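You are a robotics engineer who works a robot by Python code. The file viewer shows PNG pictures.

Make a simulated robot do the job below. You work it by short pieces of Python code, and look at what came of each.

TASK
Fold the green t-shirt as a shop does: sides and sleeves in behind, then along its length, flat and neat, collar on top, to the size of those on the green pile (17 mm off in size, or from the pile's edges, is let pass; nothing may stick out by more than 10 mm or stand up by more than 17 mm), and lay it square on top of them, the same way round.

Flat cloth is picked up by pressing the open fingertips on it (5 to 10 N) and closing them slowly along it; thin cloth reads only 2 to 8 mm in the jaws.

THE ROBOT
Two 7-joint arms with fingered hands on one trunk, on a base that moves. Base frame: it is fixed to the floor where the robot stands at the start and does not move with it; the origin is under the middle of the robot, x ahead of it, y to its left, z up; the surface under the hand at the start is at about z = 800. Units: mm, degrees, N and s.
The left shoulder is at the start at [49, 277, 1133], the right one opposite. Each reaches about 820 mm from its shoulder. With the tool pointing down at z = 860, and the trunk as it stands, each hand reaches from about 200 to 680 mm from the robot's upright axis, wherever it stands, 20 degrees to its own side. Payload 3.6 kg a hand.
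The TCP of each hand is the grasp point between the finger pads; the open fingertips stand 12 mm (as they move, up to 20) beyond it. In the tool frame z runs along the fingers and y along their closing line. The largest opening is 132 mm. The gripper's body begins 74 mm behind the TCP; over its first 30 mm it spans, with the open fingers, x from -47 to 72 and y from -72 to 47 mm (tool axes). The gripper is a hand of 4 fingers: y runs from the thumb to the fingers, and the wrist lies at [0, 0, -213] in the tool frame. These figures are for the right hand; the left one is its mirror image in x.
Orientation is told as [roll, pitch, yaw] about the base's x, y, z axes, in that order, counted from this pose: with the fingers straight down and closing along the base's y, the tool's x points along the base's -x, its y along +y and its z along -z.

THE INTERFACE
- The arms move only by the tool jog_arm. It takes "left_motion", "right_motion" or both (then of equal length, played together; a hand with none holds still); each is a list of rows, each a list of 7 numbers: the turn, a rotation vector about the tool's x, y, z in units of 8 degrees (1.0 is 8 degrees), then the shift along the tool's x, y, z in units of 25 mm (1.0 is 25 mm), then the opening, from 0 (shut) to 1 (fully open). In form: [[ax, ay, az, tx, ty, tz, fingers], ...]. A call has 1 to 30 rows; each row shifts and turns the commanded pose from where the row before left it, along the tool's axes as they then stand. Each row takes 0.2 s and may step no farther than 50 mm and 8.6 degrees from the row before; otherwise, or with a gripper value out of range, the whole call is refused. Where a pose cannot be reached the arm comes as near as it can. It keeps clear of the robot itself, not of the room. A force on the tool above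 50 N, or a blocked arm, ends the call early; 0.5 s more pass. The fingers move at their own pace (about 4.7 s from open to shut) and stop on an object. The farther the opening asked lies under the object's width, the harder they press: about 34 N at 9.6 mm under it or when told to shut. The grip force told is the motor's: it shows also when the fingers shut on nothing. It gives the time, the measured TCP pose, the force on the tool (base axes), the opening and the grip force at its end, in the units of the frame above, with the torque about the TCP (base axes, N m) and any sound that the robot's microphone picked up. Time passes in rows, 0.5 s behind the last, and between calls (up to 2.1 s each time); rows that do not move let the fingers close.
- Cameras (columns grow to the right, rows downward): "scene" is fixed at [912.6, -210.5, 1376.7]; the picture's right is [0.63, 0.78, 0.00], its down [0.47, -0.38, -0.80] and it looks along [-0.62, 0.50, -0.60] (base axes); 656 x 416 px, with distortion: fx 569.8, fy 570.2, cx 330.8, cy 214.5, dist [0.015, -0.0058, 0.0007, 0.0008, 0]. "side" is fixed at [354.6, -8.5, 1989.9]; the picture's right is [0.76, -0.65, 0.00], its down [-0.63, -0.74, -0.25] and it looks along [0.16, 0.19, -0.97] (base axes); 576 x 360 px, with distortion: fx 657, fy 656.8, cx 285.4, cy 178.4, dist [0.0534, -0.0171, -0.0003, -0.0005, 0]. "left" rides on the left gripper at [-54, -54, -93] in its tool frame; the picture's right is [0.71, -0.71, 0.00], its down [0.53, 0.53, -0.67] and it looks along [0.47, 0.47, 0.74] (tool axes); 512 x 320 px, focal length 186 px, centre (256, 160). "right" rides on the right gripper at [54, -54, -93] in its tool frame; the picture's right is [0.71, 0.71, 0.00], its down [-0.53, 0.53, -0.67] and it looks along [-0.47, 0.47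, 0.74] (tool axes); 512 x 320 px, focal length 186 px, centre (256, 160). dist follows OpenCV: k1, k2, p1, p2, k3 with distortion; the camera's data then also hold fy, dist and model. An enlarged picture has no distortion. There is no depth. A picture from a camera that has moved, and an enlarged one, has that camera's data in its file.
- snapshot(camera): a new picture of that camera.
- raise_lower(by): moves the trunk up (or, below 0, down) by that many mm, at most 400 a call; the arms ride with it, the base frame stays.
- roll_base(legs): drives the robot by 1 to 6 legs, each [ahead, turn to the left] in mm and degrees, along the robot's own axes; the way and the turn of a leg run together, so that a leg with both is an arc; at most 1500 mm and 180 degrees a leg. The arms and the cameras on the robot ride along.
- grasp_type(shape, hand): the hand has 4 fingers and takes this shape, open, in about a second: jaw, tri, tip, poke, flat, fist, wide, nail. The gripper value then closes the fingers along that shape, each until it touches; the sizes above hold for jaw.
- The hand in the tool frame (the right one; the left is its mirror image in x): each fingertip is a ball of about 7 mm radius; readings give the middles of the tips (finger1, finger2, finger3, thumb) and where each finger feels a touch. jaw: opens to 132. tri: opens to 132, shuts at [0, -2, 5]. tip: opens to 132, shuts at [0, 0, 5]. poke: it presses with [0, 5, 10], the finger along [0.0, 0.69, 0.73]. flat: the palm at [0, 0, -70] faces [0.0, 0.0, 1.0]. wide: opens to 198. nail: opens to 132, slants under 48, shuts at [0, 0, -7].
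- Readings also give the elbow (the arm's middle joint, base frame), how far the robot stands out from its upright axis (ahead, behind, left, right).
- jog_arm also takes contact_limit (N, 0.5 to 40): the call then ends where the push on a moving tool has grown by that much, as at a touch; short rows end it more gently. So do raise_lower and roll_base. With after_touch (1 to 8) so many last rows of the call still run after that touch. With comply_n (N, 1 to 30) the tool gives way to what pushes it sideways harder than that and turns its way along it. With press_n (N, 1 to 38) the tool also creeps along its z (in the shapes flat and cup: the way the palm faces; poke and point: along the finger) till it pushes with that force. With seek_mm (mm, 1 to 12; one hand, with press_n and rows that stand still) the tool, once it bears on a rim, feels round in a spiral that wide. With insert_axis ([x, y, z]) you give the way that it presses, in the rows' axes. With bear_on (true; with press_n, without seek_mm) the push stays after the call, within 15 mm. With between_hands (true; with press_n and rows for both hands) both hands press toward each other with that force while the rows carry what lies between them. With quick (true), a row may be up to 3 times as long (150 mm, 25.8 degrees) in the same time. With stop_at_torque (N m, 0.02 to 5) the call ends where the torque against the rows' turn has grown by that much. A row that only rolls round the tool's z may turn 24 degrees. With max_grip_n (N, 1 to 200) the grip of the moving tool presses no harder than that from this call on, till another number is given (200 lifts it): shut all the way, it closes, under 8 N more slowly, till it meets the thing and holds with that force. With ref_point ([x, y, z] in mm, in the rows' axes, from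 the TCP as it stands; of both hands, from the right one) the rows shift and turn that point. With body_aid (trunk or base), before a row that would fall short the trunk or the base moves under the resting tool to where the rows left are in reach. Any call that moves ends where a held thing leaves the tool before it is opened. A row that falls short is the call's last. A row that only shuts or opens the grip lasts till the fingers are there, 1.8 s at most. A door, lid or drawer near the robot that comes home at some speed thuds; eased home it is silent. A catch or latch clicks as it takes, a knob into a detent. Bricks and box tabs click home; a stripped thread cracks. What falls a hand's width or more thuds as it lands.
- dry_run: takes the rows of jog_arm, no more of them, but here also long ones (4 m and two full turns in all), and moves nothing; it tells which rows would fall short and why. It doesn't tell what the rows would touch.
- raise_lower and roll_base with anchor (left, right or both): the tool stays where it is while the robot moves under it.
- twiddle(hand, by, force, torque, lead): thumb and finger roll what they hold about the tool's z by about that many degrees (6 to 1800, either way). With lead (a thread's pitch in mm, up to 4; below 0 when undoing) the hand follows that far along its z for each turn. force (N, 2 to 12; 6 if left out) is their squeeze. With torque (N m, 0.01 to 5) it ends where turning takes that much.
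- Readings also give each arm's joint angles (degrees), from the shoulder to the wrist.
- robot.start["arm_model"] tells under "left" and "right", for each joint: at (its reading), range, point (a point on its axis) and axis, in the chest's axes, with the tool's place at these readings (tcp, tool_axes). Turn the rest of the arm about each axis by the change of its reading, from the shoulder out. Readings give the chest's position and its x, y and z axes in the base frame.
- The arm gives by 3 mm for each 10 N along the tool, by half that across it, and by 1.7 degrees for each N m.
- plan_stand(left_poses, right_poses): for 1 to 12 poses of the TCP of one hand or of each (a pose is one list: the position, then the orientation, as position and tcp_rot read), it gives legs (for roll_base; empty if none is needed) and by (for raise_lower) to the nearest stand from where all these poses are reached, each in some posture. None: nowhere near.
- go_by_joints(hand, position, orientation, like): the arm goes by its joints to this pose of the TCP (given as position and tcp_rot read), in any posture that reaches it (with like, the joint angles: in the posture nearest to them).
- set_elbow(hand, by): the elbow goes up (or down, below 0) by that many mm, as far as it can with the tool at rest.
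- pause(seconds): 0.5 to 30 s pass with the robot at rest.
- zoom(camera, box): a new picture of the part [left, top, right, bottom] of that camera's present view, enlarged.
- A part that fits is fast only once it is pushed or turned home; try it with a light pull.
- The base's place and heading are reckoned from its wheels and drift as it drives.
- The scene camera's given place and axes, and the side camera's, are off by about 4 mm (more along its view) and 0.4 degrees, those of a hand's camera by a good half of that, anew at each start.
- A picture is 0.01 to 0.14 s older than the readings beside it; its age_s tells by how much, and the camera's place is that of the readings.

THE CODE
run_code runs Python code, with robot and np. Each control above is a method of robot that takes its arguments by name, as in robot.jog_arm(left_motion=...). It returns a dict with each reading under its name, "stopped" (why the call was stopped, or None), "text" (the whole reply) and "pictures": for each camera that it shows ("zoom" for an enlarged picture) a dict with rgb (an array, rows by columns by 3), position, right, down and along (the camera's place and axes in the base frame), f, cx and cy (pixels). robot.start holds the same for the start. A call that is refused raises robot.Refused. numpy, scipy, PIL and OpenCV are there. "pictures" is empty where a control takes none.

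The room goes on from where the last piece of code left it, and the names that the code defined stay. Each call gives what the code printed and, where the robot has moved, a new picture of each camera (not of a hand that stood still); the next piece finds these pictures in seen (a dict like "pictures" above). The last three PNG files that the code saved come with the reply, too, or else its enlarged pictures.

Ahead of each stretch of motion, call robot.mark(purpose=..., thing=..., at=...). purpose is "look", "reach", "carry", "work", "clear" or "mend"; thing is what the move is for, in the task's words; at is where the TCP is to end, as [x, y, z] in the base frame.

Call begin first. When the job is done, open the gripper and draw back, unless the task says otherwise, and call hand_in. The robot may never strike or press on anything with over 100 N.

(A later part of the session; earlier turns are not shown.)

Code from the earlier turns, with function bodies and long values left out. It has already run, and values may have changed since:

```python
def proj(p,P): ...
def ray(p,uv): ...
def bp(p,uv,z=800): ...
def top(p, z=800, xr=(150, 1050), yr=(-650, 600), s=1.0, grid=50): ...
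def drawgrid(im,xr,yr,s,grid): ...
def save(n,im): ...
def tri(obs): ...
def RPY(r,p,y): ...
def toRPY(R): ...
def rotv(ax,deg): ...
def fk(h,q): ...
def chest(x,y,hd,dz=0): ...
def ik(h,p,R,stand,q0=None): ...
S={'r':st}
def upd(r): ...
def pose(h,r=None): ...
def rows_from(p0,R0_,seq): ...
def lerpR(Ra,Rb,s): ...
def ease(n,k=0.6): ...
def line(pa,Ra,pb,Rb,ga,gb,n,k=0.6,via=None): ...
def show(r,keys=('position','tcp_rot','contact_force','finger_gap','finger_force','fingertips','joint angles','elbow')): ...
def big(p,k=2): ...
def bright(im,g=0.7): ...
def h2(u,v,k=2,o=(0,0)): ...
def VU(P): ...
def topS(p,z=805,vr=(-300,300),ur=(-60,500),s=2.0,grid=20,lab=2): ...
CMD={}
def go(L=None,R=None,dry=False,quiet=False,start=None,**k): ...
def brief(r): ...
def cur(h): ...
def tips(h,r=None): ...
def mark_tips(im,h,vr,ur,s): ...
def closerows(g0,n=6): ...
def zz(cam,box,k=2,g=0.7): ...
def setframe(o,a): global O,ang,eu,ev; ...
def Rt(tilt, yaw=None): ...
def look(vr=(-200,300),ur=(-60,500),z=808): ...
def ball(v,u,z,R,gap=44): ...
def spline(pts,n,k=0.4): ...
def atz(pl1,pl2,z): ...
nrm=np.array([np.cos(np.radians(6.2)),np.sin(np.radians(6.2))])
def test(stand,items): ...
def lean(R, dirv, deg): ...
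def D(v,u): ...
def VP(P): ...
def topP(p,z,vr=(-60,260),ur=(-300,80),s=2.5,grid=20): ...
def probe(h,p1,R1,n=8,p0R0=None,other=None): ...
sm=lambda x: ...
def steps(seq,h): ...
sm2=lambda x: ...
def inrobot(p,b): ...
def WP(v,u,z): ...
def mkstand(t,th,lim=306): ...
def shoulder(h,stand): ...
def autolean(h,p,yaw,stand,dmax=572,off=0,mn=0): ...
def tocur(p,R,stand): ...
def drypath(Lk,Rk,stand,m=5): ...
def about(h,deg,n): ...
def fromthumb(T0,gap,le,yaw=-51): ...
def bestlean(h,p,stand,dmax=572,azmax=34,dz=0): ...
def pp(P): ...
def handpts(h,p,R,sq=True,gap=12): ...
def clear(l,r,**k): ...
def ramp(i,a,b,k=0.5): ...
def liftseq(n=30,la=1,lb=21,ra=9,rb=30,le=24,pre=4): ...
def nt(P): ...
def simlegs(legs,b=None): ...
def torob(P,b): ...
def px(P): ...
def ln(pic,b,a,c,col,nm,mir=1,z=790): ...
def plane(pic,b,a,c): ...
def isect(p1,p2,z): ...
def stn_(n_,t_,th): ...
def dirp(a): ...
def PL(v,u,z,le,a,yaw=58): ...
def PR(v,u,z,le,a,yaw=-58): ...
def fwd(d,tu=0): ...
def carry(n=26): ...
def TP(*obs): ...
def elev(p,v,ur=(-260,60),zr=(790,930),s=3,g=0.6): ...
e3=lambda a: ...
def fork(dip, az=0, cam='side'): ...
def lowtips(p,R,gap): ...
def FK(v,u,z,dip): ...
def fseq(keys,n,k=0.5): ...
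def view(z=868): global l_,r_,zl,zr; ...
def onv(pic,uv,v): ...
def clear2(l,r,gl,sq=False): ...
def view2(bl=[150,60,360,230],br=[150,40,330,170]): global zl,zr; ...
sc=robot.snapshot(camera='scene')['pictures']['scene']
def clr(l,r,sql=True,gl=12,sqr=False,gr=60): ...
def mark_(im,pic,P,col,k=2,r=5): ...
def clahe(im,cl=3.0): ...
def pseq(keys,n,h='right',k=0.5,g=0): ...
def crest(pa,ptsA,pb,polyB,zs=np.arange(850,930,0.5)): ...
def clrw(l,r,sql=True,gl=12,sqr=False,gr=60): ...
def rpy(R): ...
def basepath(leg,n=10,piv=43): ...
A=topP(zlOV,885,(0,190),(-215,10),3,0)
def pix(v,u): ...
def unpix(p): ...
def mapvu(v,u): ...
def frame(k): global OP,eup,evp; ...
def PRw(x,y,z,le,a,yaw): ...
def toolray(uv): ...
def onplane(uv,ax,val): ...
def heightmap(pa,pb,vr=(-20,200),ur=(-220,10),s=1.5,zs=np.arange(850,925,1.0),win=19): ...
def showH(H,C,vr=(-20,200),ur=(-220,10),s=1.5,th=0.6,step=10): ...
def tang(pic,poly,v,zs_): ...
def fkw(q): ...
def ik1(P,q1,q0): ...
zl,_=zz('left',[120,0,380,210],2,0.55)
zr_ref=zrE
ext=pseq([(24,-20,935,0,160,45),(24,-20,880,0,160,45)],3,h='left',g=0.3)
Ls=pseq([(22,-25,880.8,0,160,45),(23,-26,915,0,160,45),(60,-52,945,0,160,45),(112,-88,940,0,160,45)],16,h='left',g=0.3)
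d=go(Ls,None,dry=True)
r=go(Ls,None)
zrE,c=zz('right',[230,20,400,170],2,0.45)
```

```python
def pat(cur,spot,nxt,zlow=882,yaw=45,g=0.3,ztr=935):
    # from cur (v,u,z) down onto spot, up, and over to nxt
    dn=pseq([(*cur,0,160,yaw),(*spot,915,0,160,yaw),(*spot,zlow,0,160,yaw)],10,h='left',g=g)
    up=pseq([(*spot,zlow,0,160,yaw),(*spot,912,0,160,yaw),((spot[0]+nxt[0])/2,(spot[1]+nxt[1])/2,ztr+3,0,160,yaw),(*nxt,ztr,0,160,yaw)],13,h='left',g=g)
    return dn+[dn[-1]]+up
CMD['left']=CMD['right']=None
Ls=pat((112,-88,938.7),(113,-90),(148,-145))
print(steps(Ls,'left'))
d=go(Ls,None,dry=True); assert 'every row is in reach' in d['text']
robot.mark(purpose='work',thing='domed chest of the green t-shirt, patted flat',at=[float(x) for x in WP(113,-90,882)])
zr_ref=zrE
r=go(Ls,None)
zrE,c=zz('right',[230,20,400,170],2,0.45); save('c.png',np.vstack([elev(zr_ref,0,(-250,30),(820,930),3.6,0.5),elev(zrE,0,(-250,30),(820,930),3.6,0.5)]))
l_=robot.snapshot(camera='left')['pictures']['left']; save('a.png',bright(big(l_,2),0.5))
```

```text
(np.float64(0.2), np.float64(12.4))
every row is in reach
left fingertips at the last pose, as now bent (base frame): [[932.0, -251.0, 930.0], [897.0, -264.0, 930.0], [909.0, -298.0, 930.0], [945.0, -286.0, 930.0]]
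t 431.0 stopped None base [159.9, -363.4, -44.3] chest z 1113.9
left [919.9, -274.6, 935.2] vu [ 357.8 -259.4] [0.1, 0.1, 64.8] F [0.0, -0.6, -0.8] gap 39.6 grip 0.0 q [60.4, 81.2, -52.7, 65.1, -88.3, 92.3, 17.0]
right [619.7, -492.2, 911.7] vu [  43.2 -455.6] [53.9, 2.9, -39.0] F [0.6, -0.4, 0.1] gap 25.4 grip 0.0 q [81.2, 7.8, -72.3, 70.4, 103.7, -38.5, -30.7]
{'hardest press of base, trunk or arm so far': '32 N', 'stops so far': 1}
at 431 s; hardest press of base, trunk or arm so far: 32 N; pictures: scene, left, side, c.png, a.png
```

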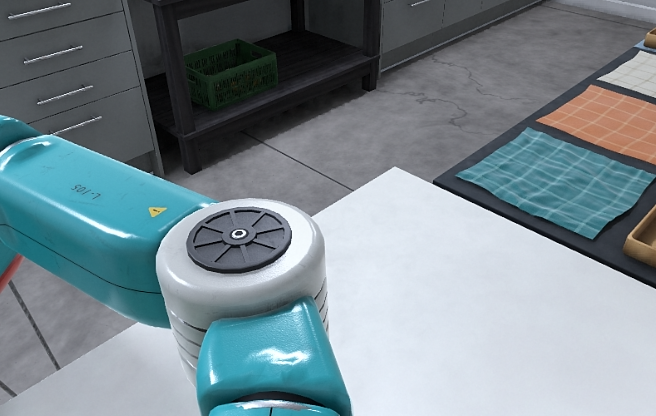

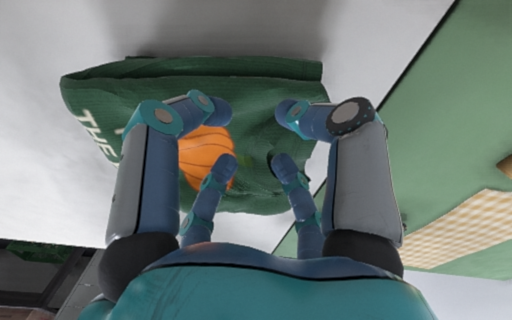

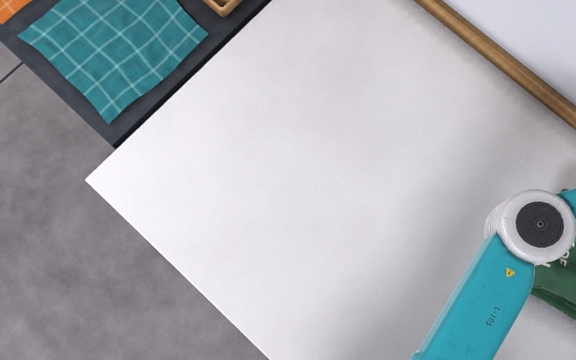

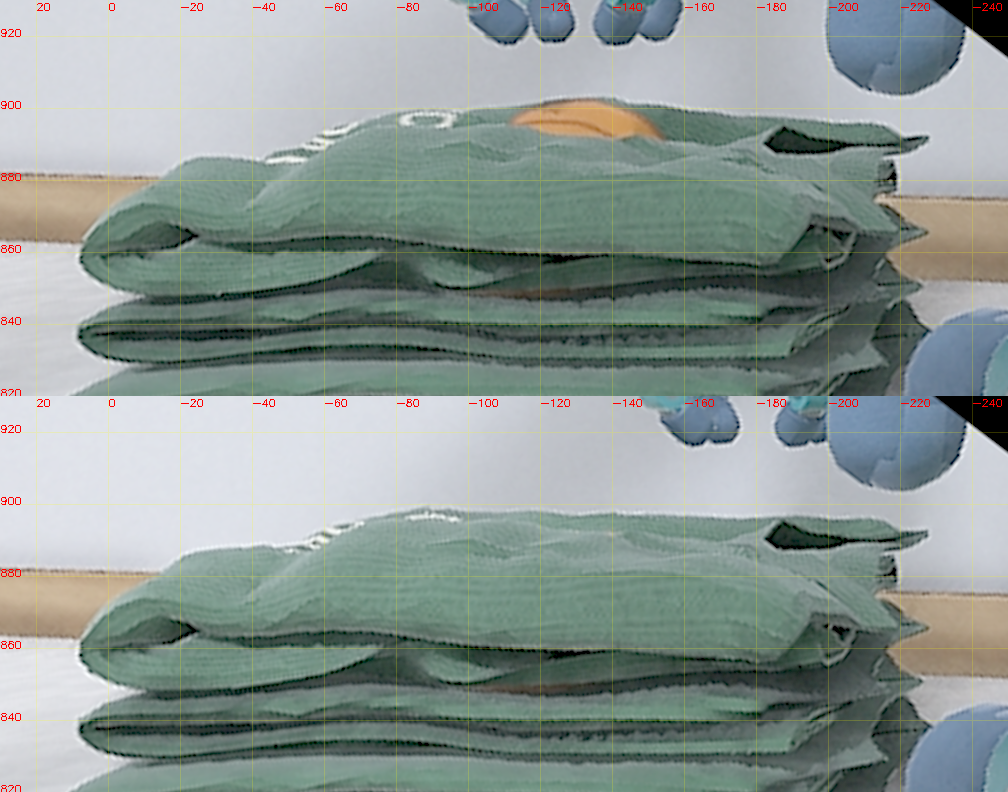

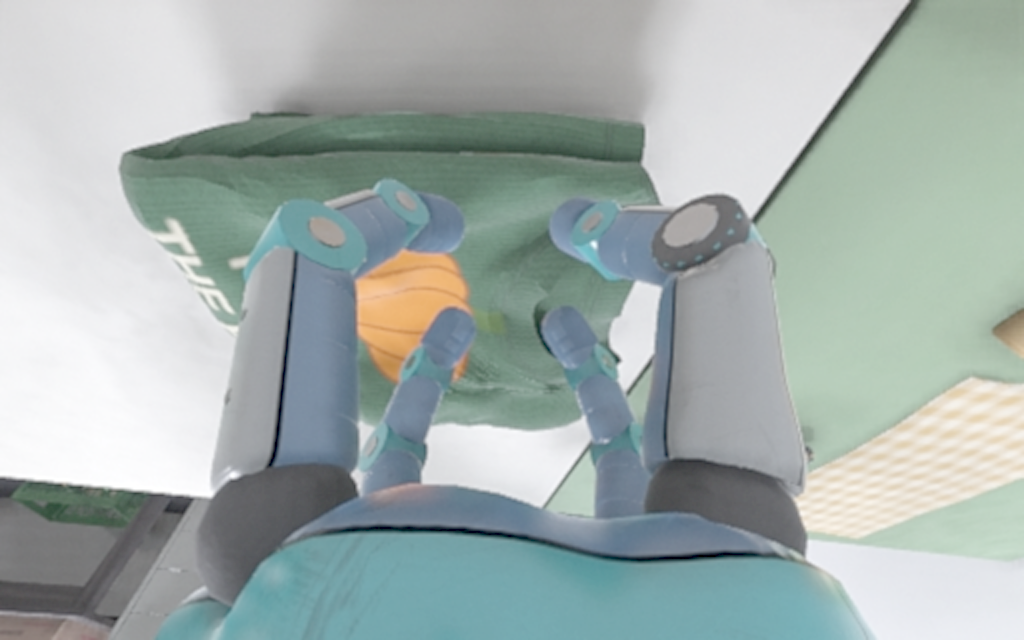

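```python
CMD['left']=CMD['right']=None
Ls=pseq([(148,-145,935,0,160,45),(85,-96,935,0,160,45),(54,-72,918,0,160,45),(52,-70,882,0,160,45)],16,h='left',g=0.3)
Ls+=[Ls[-1]]+pseq([(52,-70,882,0,160,45),(52,-71,912,0,160,45),(52,-95,938,0,160,45),(52,-120,940,0,160,45)],11,h='left',g=0.3)
print(steps(Ls,'left'))
d=go(Ls,None,dry=True); assert 'every row is in reach' in d['text']
robot.mark(purpose='work',thing='hump by the print of the green t-shirt, patted flat',at=[float(x) for x in WP(52,-70,882)])
zr_ref=zrE
r=go(Ls,None)
zrE,c=zz('right',[230,20,400,170],2,0.45); save('c.png',np.vstack([elev(zr_ref,0,(-250,30),(820,930),3.6,0.5),elev(zrE,0,(-250,30),(820,930),3.6,0.5)]))
l_=robot.snapshot(camera='left')['pictures']['left']; save('a.png',bright(big(l_,2),0.5))
zs,c=zz('side',[480,170,576,330],2,0.7); save('b.png',c)
```

```text
(np.float64(0.3), np.float64(14.9))
every row is in reach
left fingertips at the last pose, as now bent (base frame): [[835.0, -258.0, 935.0], [800.0, -271.0, 935.0], [812.0, -306.0, 935.0], [848.0, -294.0, 935.0]]
t 436.8 stopped None base [159.9, -363.4, -44.3] chest z 1113.9
left [823.4, -282.3, 939.8] vu [ 261.  -260.4] [0.2, -0.1, 64.3] F [0.1, -0.8, -0.5] gap 39.6 grip 0.1 q [51.3, 93.6, -48.3, 96.1, -82.2, 87.6, 35.6]
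right [619.7, -492.2, 911.6] vu [  43.2 -455.6] [53.9, 2.9, -39.0] F [0.8, -0.4, 0.1] gap 25.4 grip 0.0 q [81.2, 7.8, -72.3, 70.4, 103.6, -38.5, -30.7]
{'hardest press of base, trunk or arm so far': '32 N', 'stops so far': 1}
at 437 s; hardest press of base, trunk or arm so far: 32 N; pictures: scene, left, side, c.png, a.png, b.png
```

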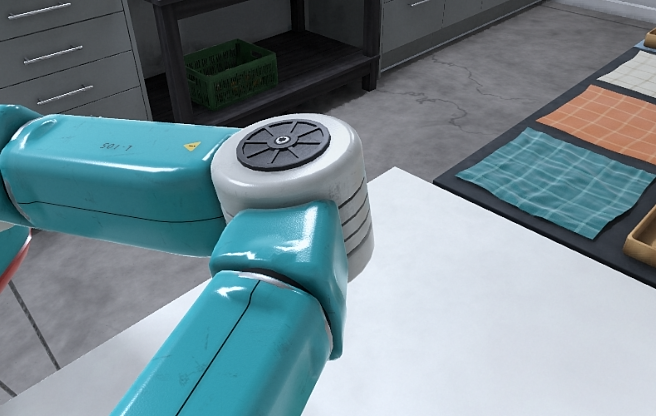

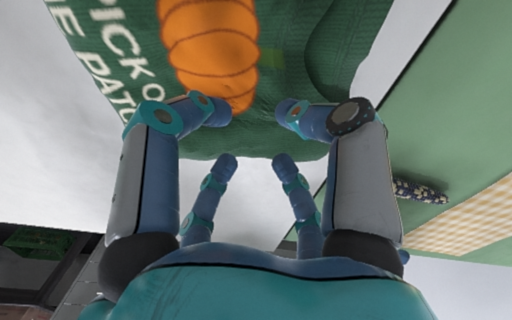

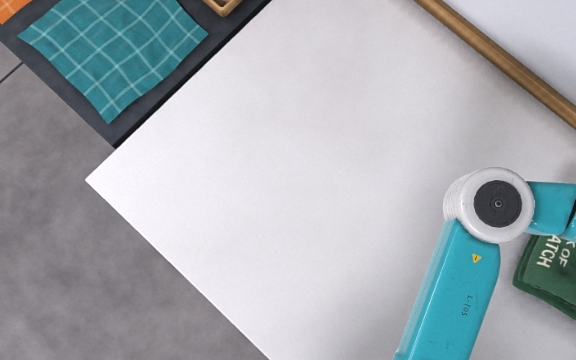

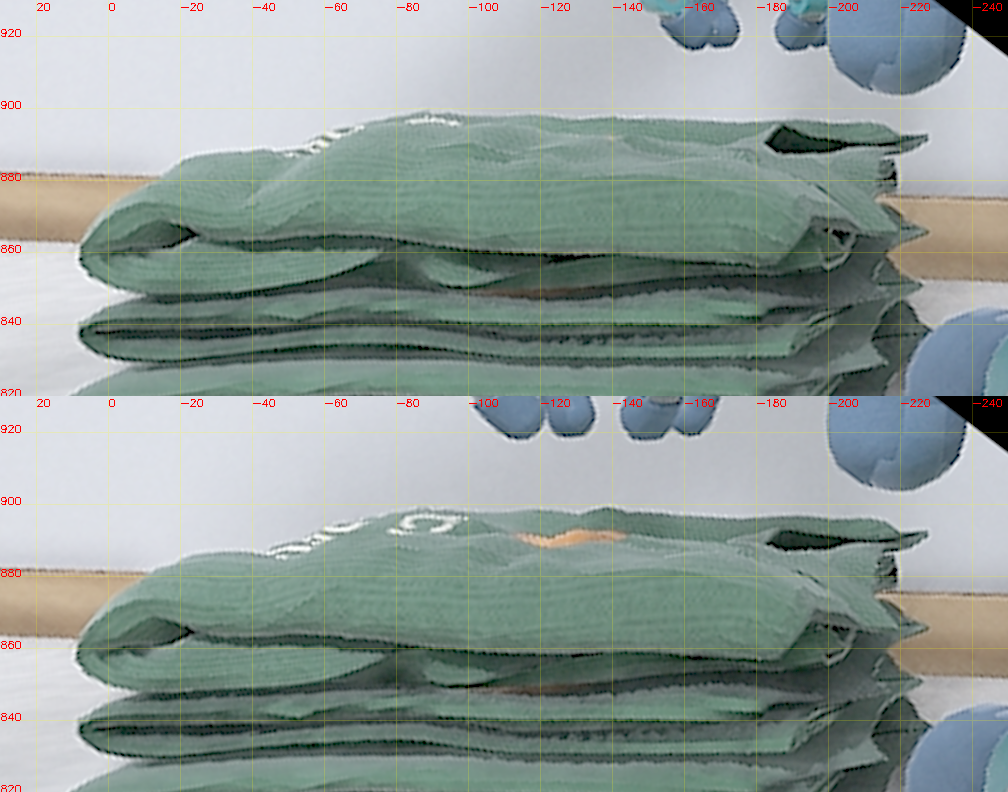

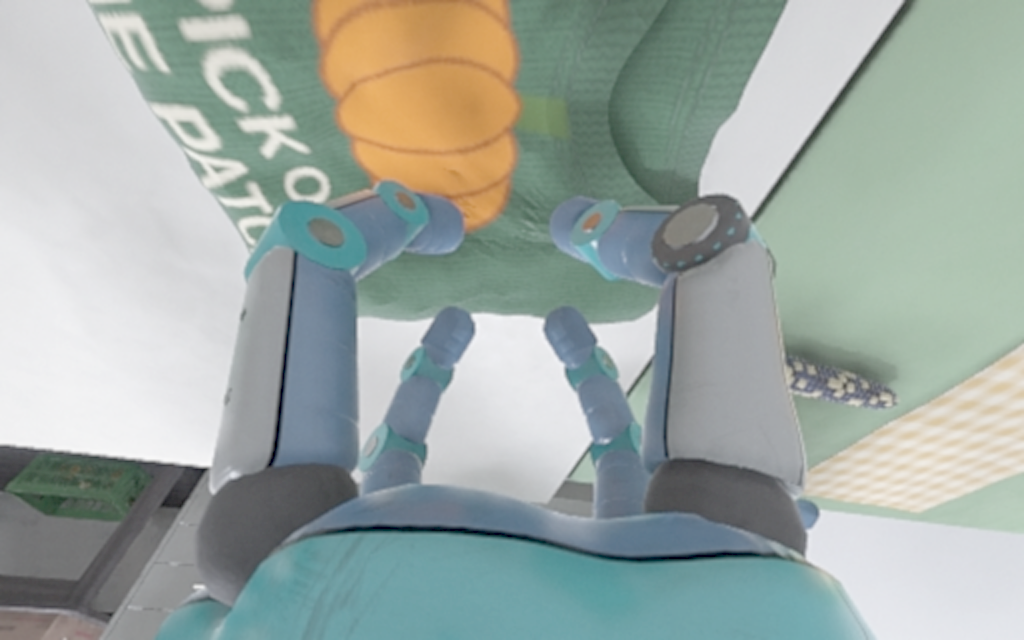

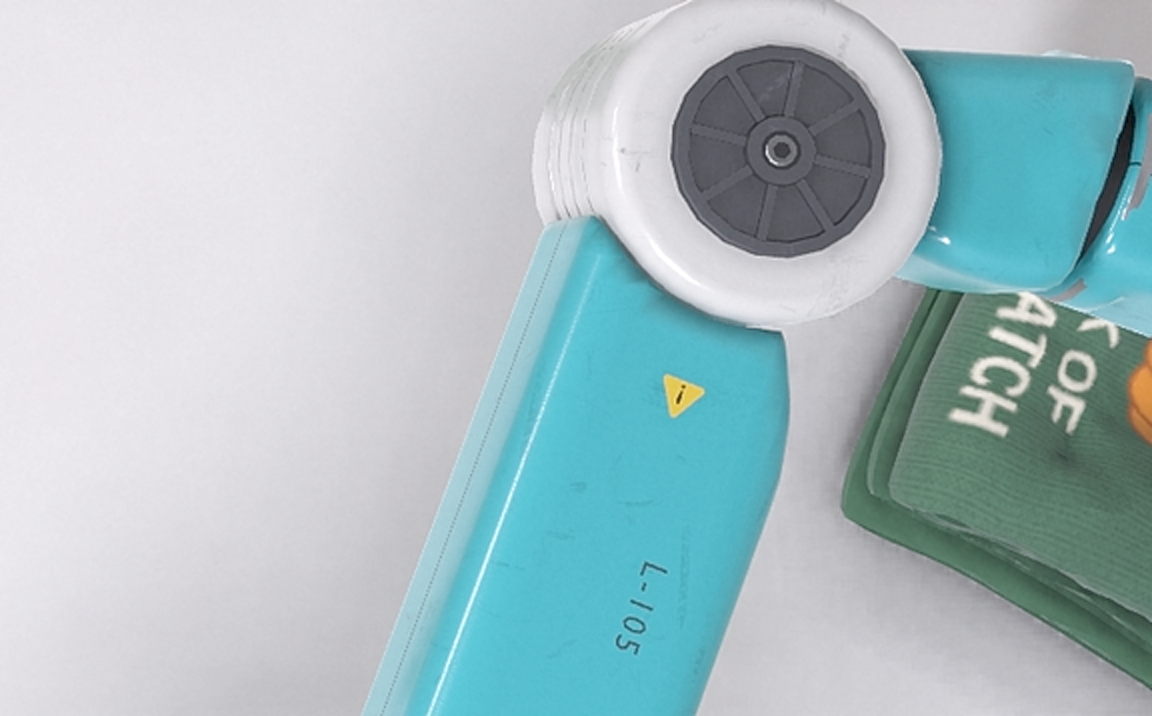

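```python
CMD['left']=CMD['right']=None
Ls=pseq([(52,-120,939.8,0,160,45),(105,-55,938,0,160,45),(128,-29,918,0,160,45),(129,-27,884,0,160,45)],17,h='left',g=0.3)
Ls+=[Ls[-1]]+pseq([(129,-27,884,0,160,45),(129,-28,915,0,160,45),(122,-45,950,2,160,45)],8,h='left',g=0.3)
L2=pseq([(122,-45,950,2,160,45,1),(105,-85,1005,9,163,45,1),(96,-108,1035,15,165,45,1)],16,h='left')
print(steps(Ls,'left'))
d=go(Ls,None,dry=True); assert 'every row is in reach' in d['text']
robot.mark(purpose='work',thing='far half of the fold of the green t-shirt, patted flat',at=[float(x) for x in WP(129,-27,884)])
zr_ref=zrE
r=go(Ls,None,quiet=True); print(r['stopped'])
d=go(L2,None,dry=True); assert 'every row is in reach' in d['text']
robot.mark(purpose='clear',thing='green t-shirt',at=[float(x) for x in L2[-1][0]])
r=go(L2,None)
zl,_=zz('left',[120,0,380,210],2,0.55); save('a.png',topP(zl,875,(-60,220),(-250,50),3.2,10))
zrE,c=zz('right',[230,20,400,170],2,0.45); save('c.png',np.vstack([elev(zr_ref,0,(-250,30),(820,930),3.6,0.5),elev(zrE,0,(-250,30),(790,930),3.6,0.5)]))
zs,c=zz('side',[480,170,576,330],2,0.7); save('b.png',c)
print(VP(zl['position']),zl['position'])
```

```text
(np.float64(0.6), np.float64(13.5))
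every row is in reach
left fingertips at the last pose, as now bent (base frame): [[876.0, -164.0, 945.0], [841.0, -178.0, 944.0], [853.0, -212.0, 945.0], [889.0, -200.0, 946.0]]
None
every row is in reach
left fingertips at the last pose, as now bent (base frame): [[872.0, -232.0, 1034.0], [838.0, -245.0, 1025.0], [851.0, -280.0, 1027.0], [885.0, -268.0, 1037.0]]
t 446.0 stopped None base [159.9, -363.4, -44.3] chest z 1114.7
left [859.2, -256.5, 1035.3] vu [ 298.6 -237.1] [-13.5, -7.1, 65.6] F [0.0, -0.8, -0.9] gap 131.5 grip 0.1 q [57.1, 101.4, -44.4, 98.6, -88.5, 89.6, 34.6]
right [619.4, -491.9, 911.8] vu [  42.9 -455.2] [53.9, 2.9, -39.0] F [0.6, -0.3, 0.4] gap 25.4 grip 0.0 q [81.1, 7.7, -72.3, 70.3, 103.7, -38.4, -30.8]
{'hardest press of base, trunk or arm so far': '32 N', 'stops so far': 1}
[[146.  -98.5]] [ 904.5 -231.8 1144.2]
at 446 s; hardest press of base, trunk or arm so far: 32 N; pictures: scene, left, side, a.png, c.png, b.png
```

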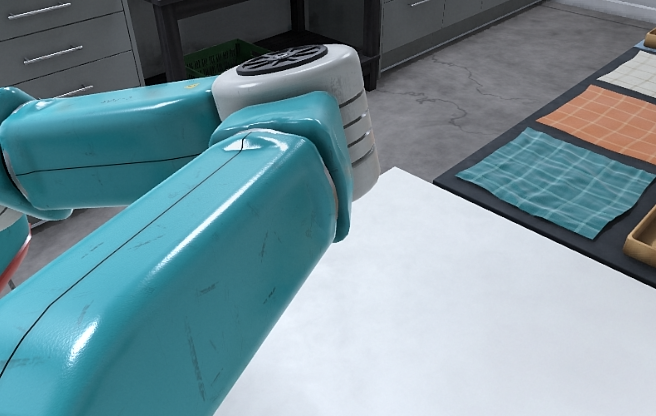

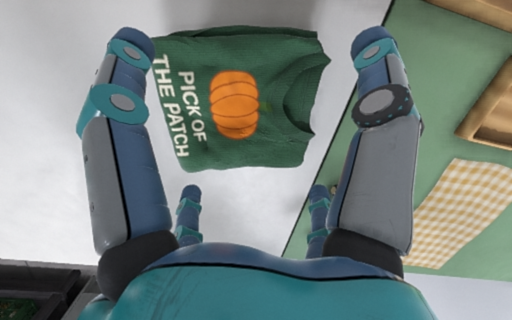

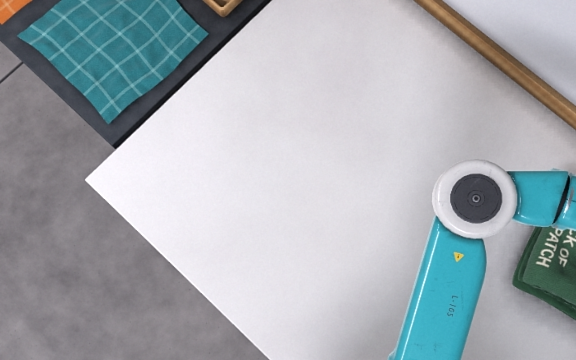

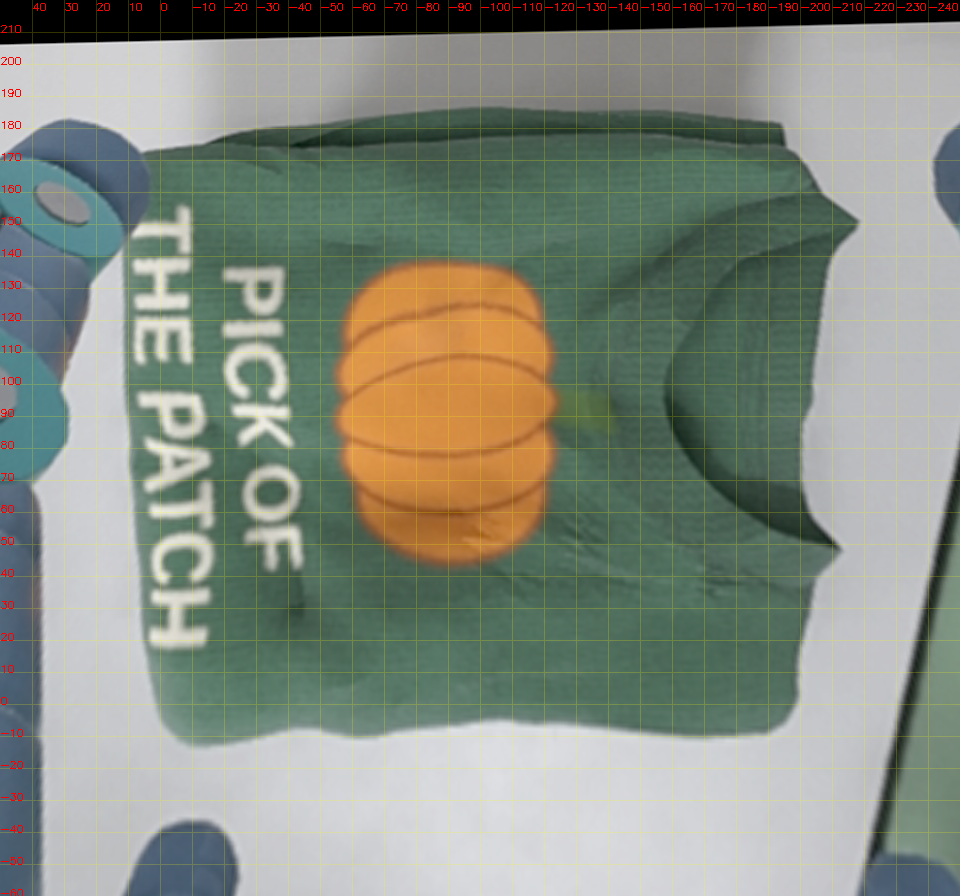

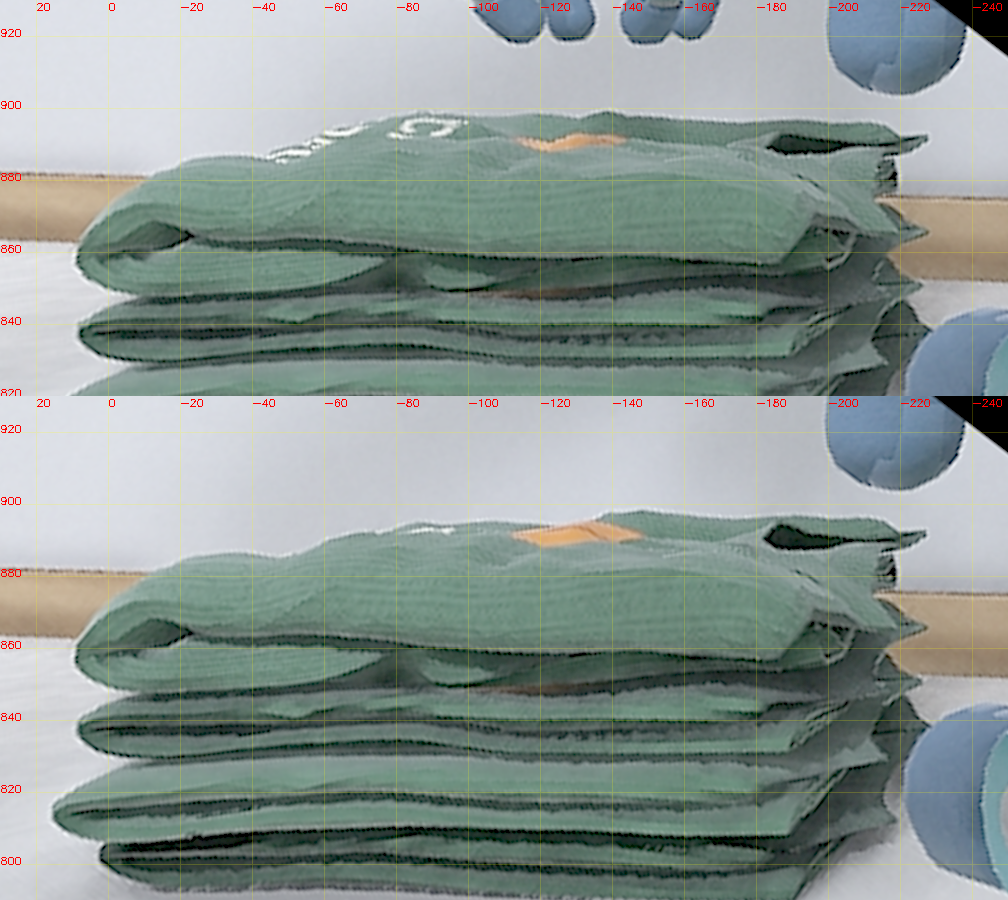

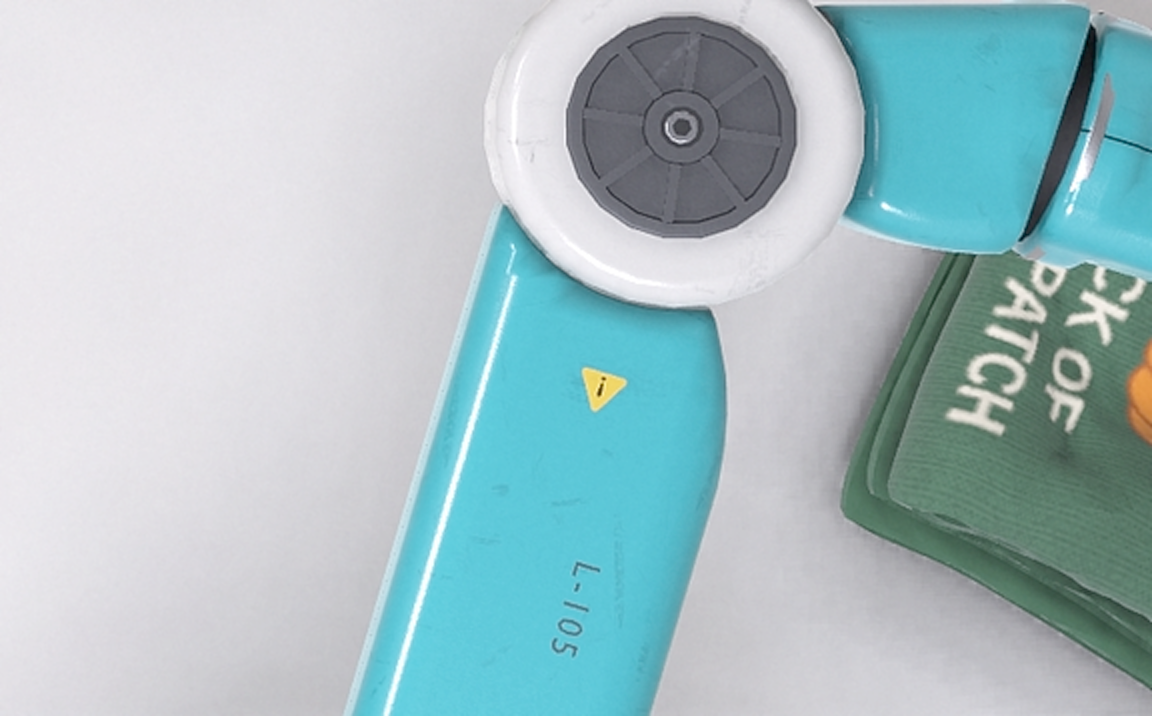

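```python
zlOV4=zl
zs,c=zz('side',[505,235,576,325],2,0.7); 
frame(0)
save('a.png',np.hstack([topP(zs,868,(-40,50),(-110,30),4,10),topP(zs,844,(-40,50),(-110,30),4,10)]))
frame(1)
zq,c=zz('left',[150,10,340,130],2,0.5); save('b.png',topP(zq,868,(150,200),(-220,20),4.2,10))
zq2,c=zz('left',[150,110,340,200],2,0.5); save('c.png',topP(zq2,874,(-30,20),(-220,20),4.2,10))
```

```text
at 446 s; hardest press of base, trunk or arm so far: 32 N; pictures: a.png, b.png, c.png
```

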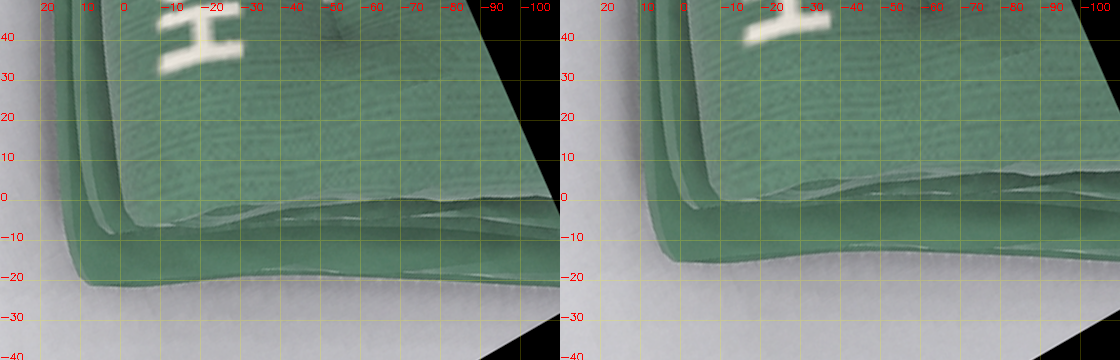

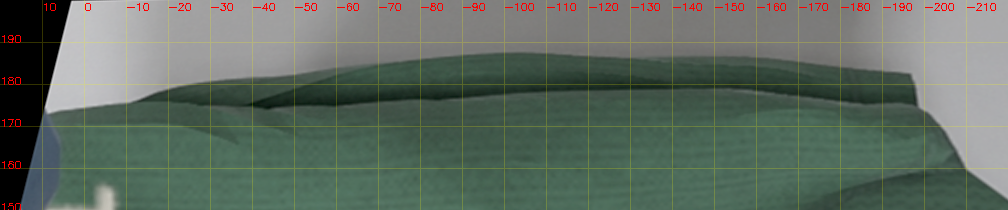

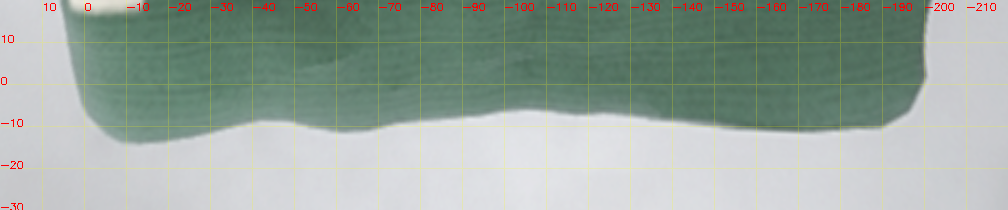

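```python
import inspect
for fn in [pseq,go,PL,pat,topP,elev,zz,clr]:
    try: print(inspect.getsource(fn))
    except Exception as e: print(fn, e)
zl,_=zz('left',[120,0,380,210],2,0.55)
r_=topP(zl,875,(-60,220),(-250,50),3.2,10)
print(type(r_))
```

```text
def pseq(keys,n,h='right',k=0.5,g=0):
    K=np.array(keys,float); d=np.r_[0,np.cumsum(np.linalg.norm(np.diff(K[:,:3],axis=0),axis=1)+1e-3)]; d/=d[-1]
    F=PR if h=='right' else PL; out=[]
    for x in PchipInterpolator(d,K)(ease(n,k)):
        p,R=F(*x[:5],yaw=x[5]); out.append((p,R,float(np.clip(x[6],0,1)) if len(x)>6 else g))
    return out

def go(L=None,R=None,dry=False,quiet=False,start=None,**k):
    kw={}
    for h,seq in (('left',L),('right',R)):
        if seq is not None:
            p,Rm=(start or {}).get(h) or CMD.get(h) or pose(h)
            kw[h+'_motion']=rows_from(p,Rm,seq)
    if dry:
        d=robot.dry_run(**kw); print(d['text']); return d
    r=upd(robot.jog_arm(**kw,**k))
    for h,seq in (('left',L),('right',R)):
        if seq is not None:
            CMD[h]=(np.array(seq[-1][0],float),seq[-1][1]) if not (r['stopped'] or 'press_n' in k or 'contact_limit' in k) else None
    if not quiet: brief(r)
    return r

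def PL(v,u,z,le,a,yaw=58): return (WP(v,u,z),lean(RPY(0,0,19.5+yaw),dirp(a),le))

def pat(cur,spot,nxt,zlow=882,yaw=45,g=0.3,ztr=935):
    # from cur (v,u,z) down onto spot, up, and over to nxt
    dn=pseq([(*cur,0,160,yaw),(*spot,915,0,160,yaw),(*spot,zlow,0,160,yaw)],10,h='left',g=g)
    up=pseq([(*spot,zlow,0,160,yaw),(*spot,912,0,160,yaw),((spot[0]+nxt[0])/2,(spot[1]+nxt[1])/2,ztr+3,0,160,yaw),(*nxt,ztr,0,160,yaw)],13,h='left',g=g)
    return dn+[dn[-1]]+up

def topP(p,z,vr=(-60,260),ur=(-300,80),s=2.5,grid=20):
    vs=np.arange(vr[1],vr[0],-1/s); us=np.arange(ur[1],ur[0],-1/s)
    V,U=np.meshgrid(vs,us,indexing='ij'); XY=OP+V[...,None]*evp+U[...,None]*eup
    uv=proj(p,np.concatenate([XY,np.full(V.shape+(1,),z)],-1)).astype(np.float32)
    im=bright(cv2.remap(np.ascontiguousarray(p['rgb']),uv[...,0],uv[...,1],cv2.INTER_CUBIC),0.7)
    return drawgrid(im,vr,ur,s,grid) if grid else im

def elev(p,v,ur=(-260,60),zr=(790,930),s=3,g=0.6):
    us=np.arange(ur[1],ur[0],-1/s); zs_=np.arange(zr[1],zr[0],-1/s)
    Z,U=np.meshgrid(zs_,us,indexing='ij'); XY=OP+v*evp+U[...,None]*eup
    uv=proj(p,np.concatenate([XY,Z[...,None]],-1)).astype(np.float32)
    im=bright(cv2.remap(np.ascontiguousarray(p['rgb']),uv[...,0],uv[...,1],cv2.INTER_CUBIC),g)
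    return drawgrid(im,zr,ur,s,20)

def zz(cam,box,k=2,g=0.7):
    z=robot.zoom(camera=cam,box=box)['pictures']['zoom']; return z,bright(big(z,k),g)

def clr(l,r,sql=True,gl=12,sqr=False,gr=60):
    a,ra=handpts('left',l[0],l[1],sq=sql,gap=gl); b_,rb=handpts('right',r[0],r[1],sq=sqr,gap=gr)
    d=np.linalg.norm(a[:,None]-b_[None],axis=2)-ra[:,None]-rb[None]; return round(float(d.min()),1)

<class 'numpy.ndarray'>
at 446 s; hardest press of base, trunk or arm so far: 32 N; pictures: 763_zoom.png
```

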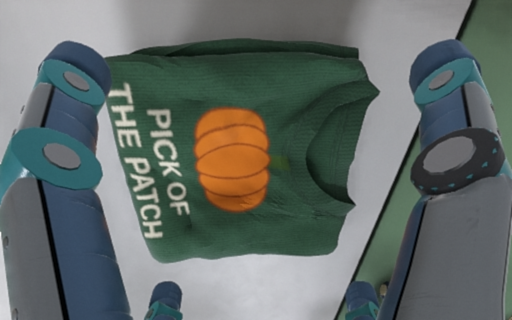

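```python
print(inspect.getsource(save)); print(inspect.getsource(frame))
A=topP(zl,875,(-60,220),(-250,50),3.2,10); save(A,'a.png')
zrE,_=zz('right',[230,20,400,170],2,0.45); save(elev(zrE,0,(-250,30),(790,930),3.6,0.5),'b.png')
sc=robot.snapshot(camera='scene')['pictures']['scene']; save(bright(big(sc,2),0.7),'c.png')
```

```text
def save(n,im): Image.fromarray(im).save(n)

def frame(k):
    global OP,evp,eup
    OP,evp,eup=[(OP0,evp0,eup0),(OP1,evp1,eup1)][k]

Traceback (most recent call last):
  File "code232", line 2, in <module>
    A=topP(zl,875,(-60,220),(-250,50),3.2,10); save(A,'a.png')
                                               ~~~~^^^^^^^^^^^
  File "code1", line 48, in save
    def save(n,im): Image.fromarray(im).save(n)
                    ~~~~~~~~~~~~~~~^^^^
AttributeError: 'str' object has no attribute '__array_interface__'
at 446 s; hardest press of base, trunk or arm so far: 32 N; pictures: none, as the robot has not moved
```

```python
save('a.png',A)
zrE,_=zz('right',[230,20,400,170],2,0.45); save('b.png',elev(zrE,0,(-250,30),(790,930),3.6,0.5))
sc=robot.snapshot(camera='scene')['pictures']['scene']; save('c.png',bright(big(sc,2),0.7))
```

```text
at 446 s; hardest press of base, trunk or arm so far: 32 N; pictures: a.png, b.png, c.png
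```

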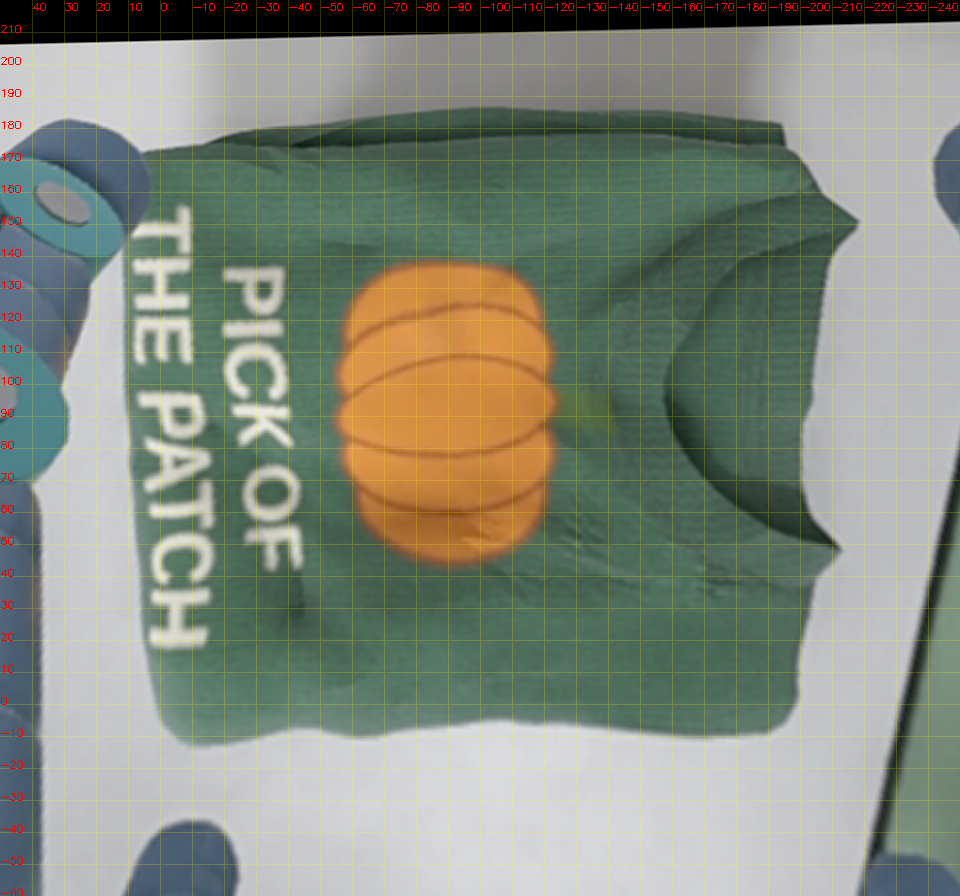

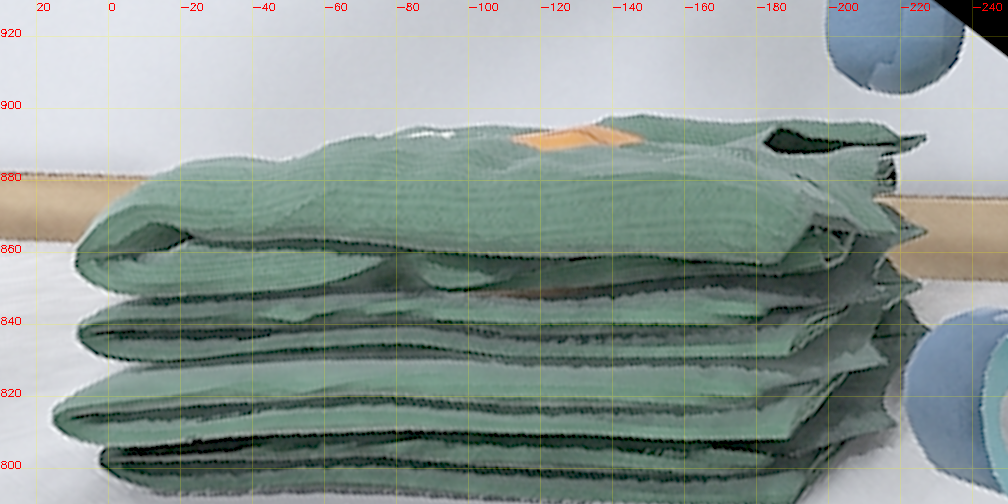

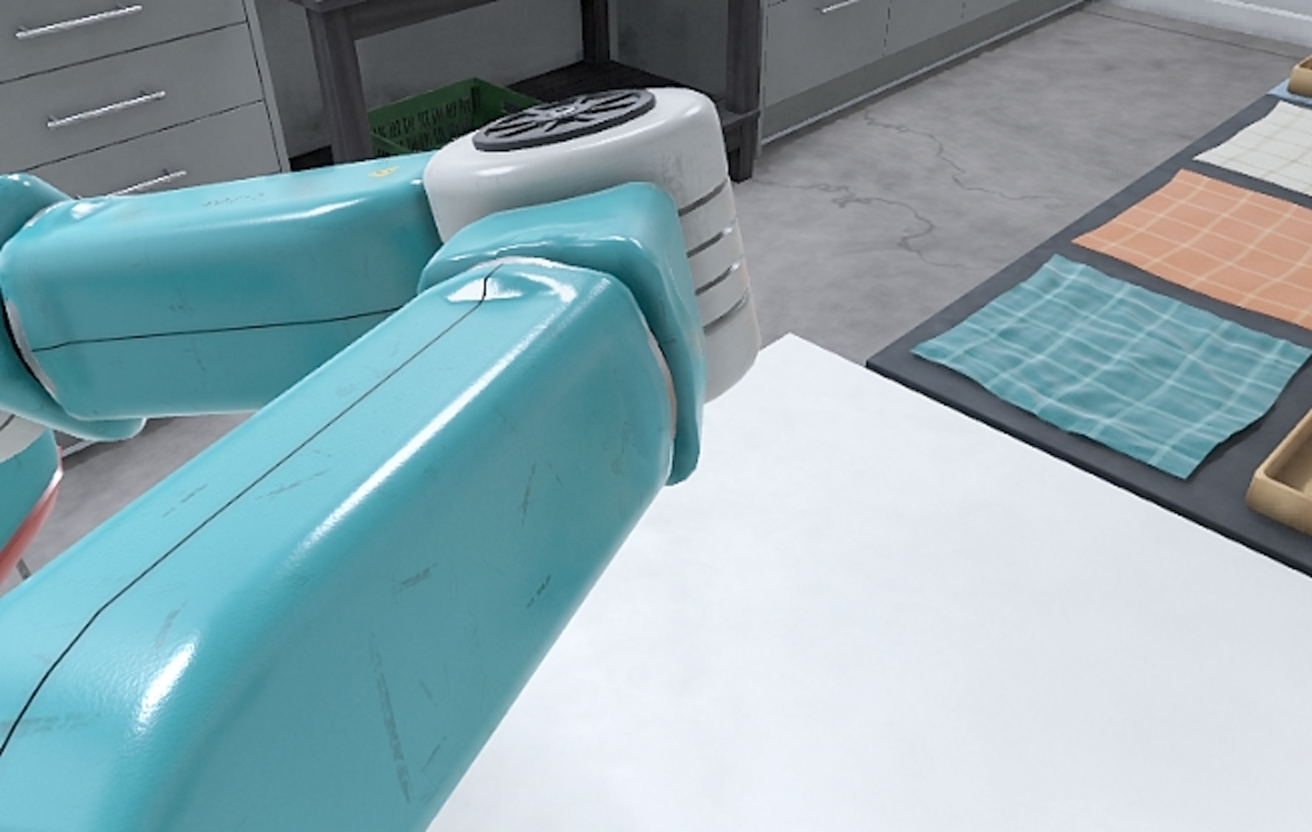

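```python
CMD['left']=CMD['right']=None
print(pose('left')[0], VP(pose('left')[0]) if 'VP' in globals() else None)
k1=[(96,-108,1035,15,165,45),(170,-110,1005,11,162,95),(212,-110,950,7,160,135),(220,-108,900,8,160,141),(218,-108,876,7,160,141)]
s1=pseq(k1,20,h='left',g=1.0)
k2=[(218,-108,876,7,160,141),(200,-108,876,3,160,141),(184,-108,877,0,160,141)]
s2=pseq(k2,8,h='left',g=1.0)
d=go(L=s1+s2,dry=True)
print(max(nt(handpts('left',p,R,sq=True,gap=60)[0][i])[0] if False else 0 for p,R,g in s1 for i in [0]))
```

```text
[ 859.2 -256.5 1035.3] [[  95.1 -107.3]]
every row is in reach
left fingertips at the last pose, as now bent (base frame): [[875.0, -204.0, 872.0], [920.0, -297.0, 872.0], [1013.0, -253.0, 872.0], [969.0, -159.0, 872.0]]
0
at 446 s; hardest press of base, trunk or arm so far: 32 N; pictures: scene, side
```

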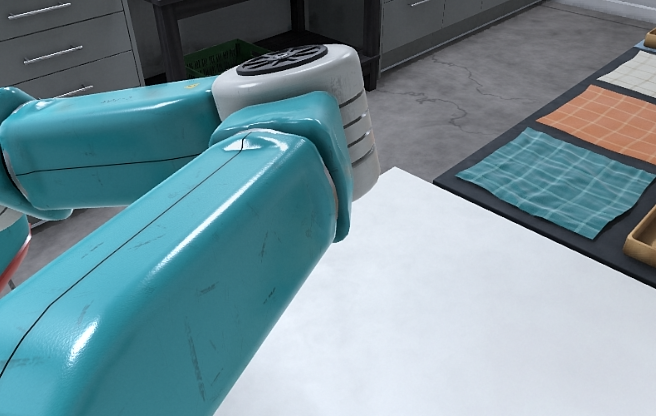

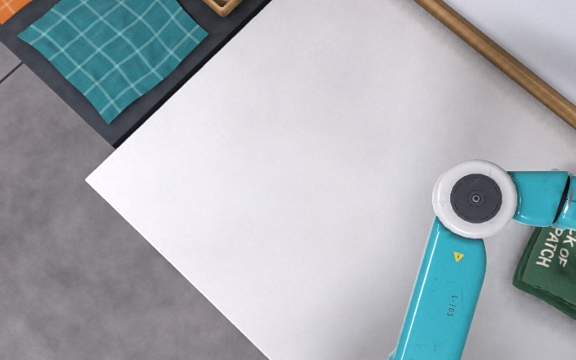

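```python
def maxn(seq):
    m=0
    for p,R,g in seq:
        P=np.array([(0,0,0,44),(0,0,-110,48),(0,0,-165,44),(0,0,-210,54),(-58,-58,-100,24)],float)
        W=p+P[:,:3]@R.T
        m=max(m,(W[:,:2]@nrm[:2]+P[:,3]).max())
    return m
mn=maxn(s1+s2); print('max n',mn)
assert mn<1012
robot.mark(purpose='reach',thing='far edge of the green t-shirt',at=[float(x) for x in s1[-1][0]])
r=upd(robot.grasp_type(shape='flat',hand='left'))
CMD['left']=CMD['right']=None
r=go(L=s1)
print(tips('left') if callable(tips) else tips)
```

```text
max n 992.4648179379712
Traceback (most recent call last):
  File "code235", line 13, in <module>
    r=go(L=s1)
  File "code12", line 11, in go
    r=upd(robot.jog_arm(**kw,**k))
          ~~~~~~~~~~~~~^^^^^^^^^^
Refused: row 9 steps farther than a row can; nothing moved
at 447 s; hardest press of base, trunk or arm so far: 32 N; pictures: scene, left, side
```

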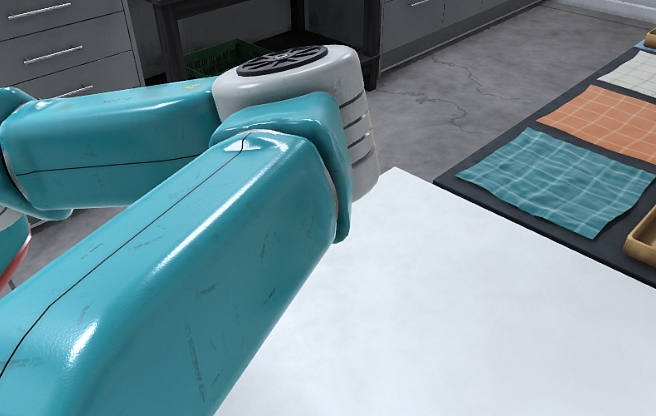

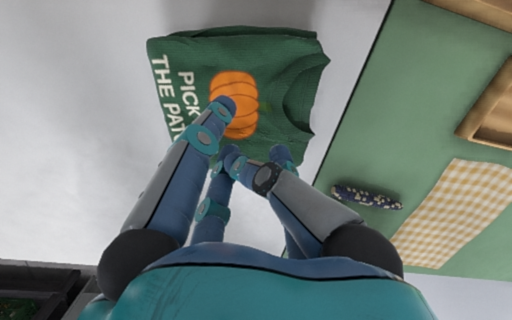

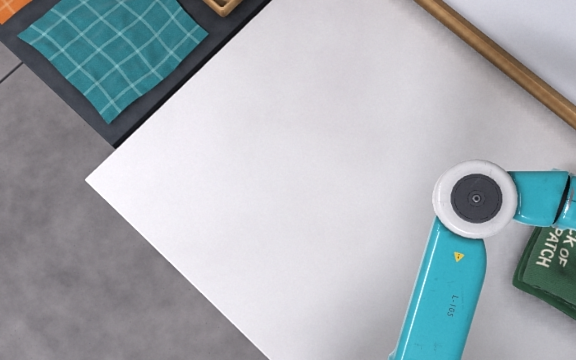

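```python
print(S['r']['text'][:1500])
CMD['left']=CMD['right']=None
s1=pseq(k1,27,h='left',g=1.0)
rows=np.array(rows_from(*pose('left'),s1)); print(np.linalg.norm(rows[:,:3],axis=1).max()*8, np.linalg.norm(rows[:,3:6],axis=1).max()*25)
d=go(L=s1,dry=True)
```

```text
t: 446.9
left_position: [859.7, -256.8, 1035.4]
left_tcp_rot: [-13.5, -7.1, 65.6]
left_contact_force: [0.2, -0.2, -0.6]
left_torque: [0.02, -0.01, 0.02]
left_finger_gap: 0.0
left_finger_force: 0.1
left_shape: flat
left_fingertips: [[-24.4, -0.3, 13.6], [0.1, 23.0, 13.8], [23.6, 0.0, 14.7], [-0.5, 17.2, -2.6]]
left_joint angles: [57.2, 101.3, -44.4, 98.5, -88.5, 89.7, 34.5]
left_elbow: [638.0, -23.9, 1202.2]
right_position: [619.5, -492.1, 911.7]
right_tcp_rot: [53.9, 2.9, -39.0]
right_contact_force: [0.7, -0.1, 0.3]
right_torque: [0.0, 0.07, 0.07]
right_finger_gap: 25.4
right_finger_force: 0.0
right_shape: tip
right_fingertips: [[95.9, -0.6, -9.5], [-0.1, 19.9, 4.4], [-92.8, 0.0, -5.7], [-0.3, -19.7, 5.6]]
right_joint angles: [81.1, 7.7, -72.3, 70.3, 103.7, -38.4, -30.8]
right_elbow: [258.0, -760.1, 1058.1]
trunk travel left (down, up): [-392.0, 284.0]
robot x, y, heading: [159.9, -363.4, -44.3]
stands out: [520.0, 250.0, 640.0, 350.0]
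chest position: [166.6, -370.5, 1114.7]
chest axes: [[0.7134, -0.6995, -0.0423], [0.7001, 0.7141, -0.0001], [0.0302, -0.0295, 0.9991]]
hardest press of base, trunk or arm so far: 32 N
stops so far: 1
7.535291792210254 11.42036133768934
every row is in reach
left fingertips at the last pose, as now bent (base frame): [[955.0, -209.0, 859.0], [970.0, -240.0, 861.0], [1000.0, -225.0, 865.0], [970.0, -234.0, 878.0]]
at 447 s; hardest press of base, trunk or arm so far: 32 N; pictures: scene, side
```

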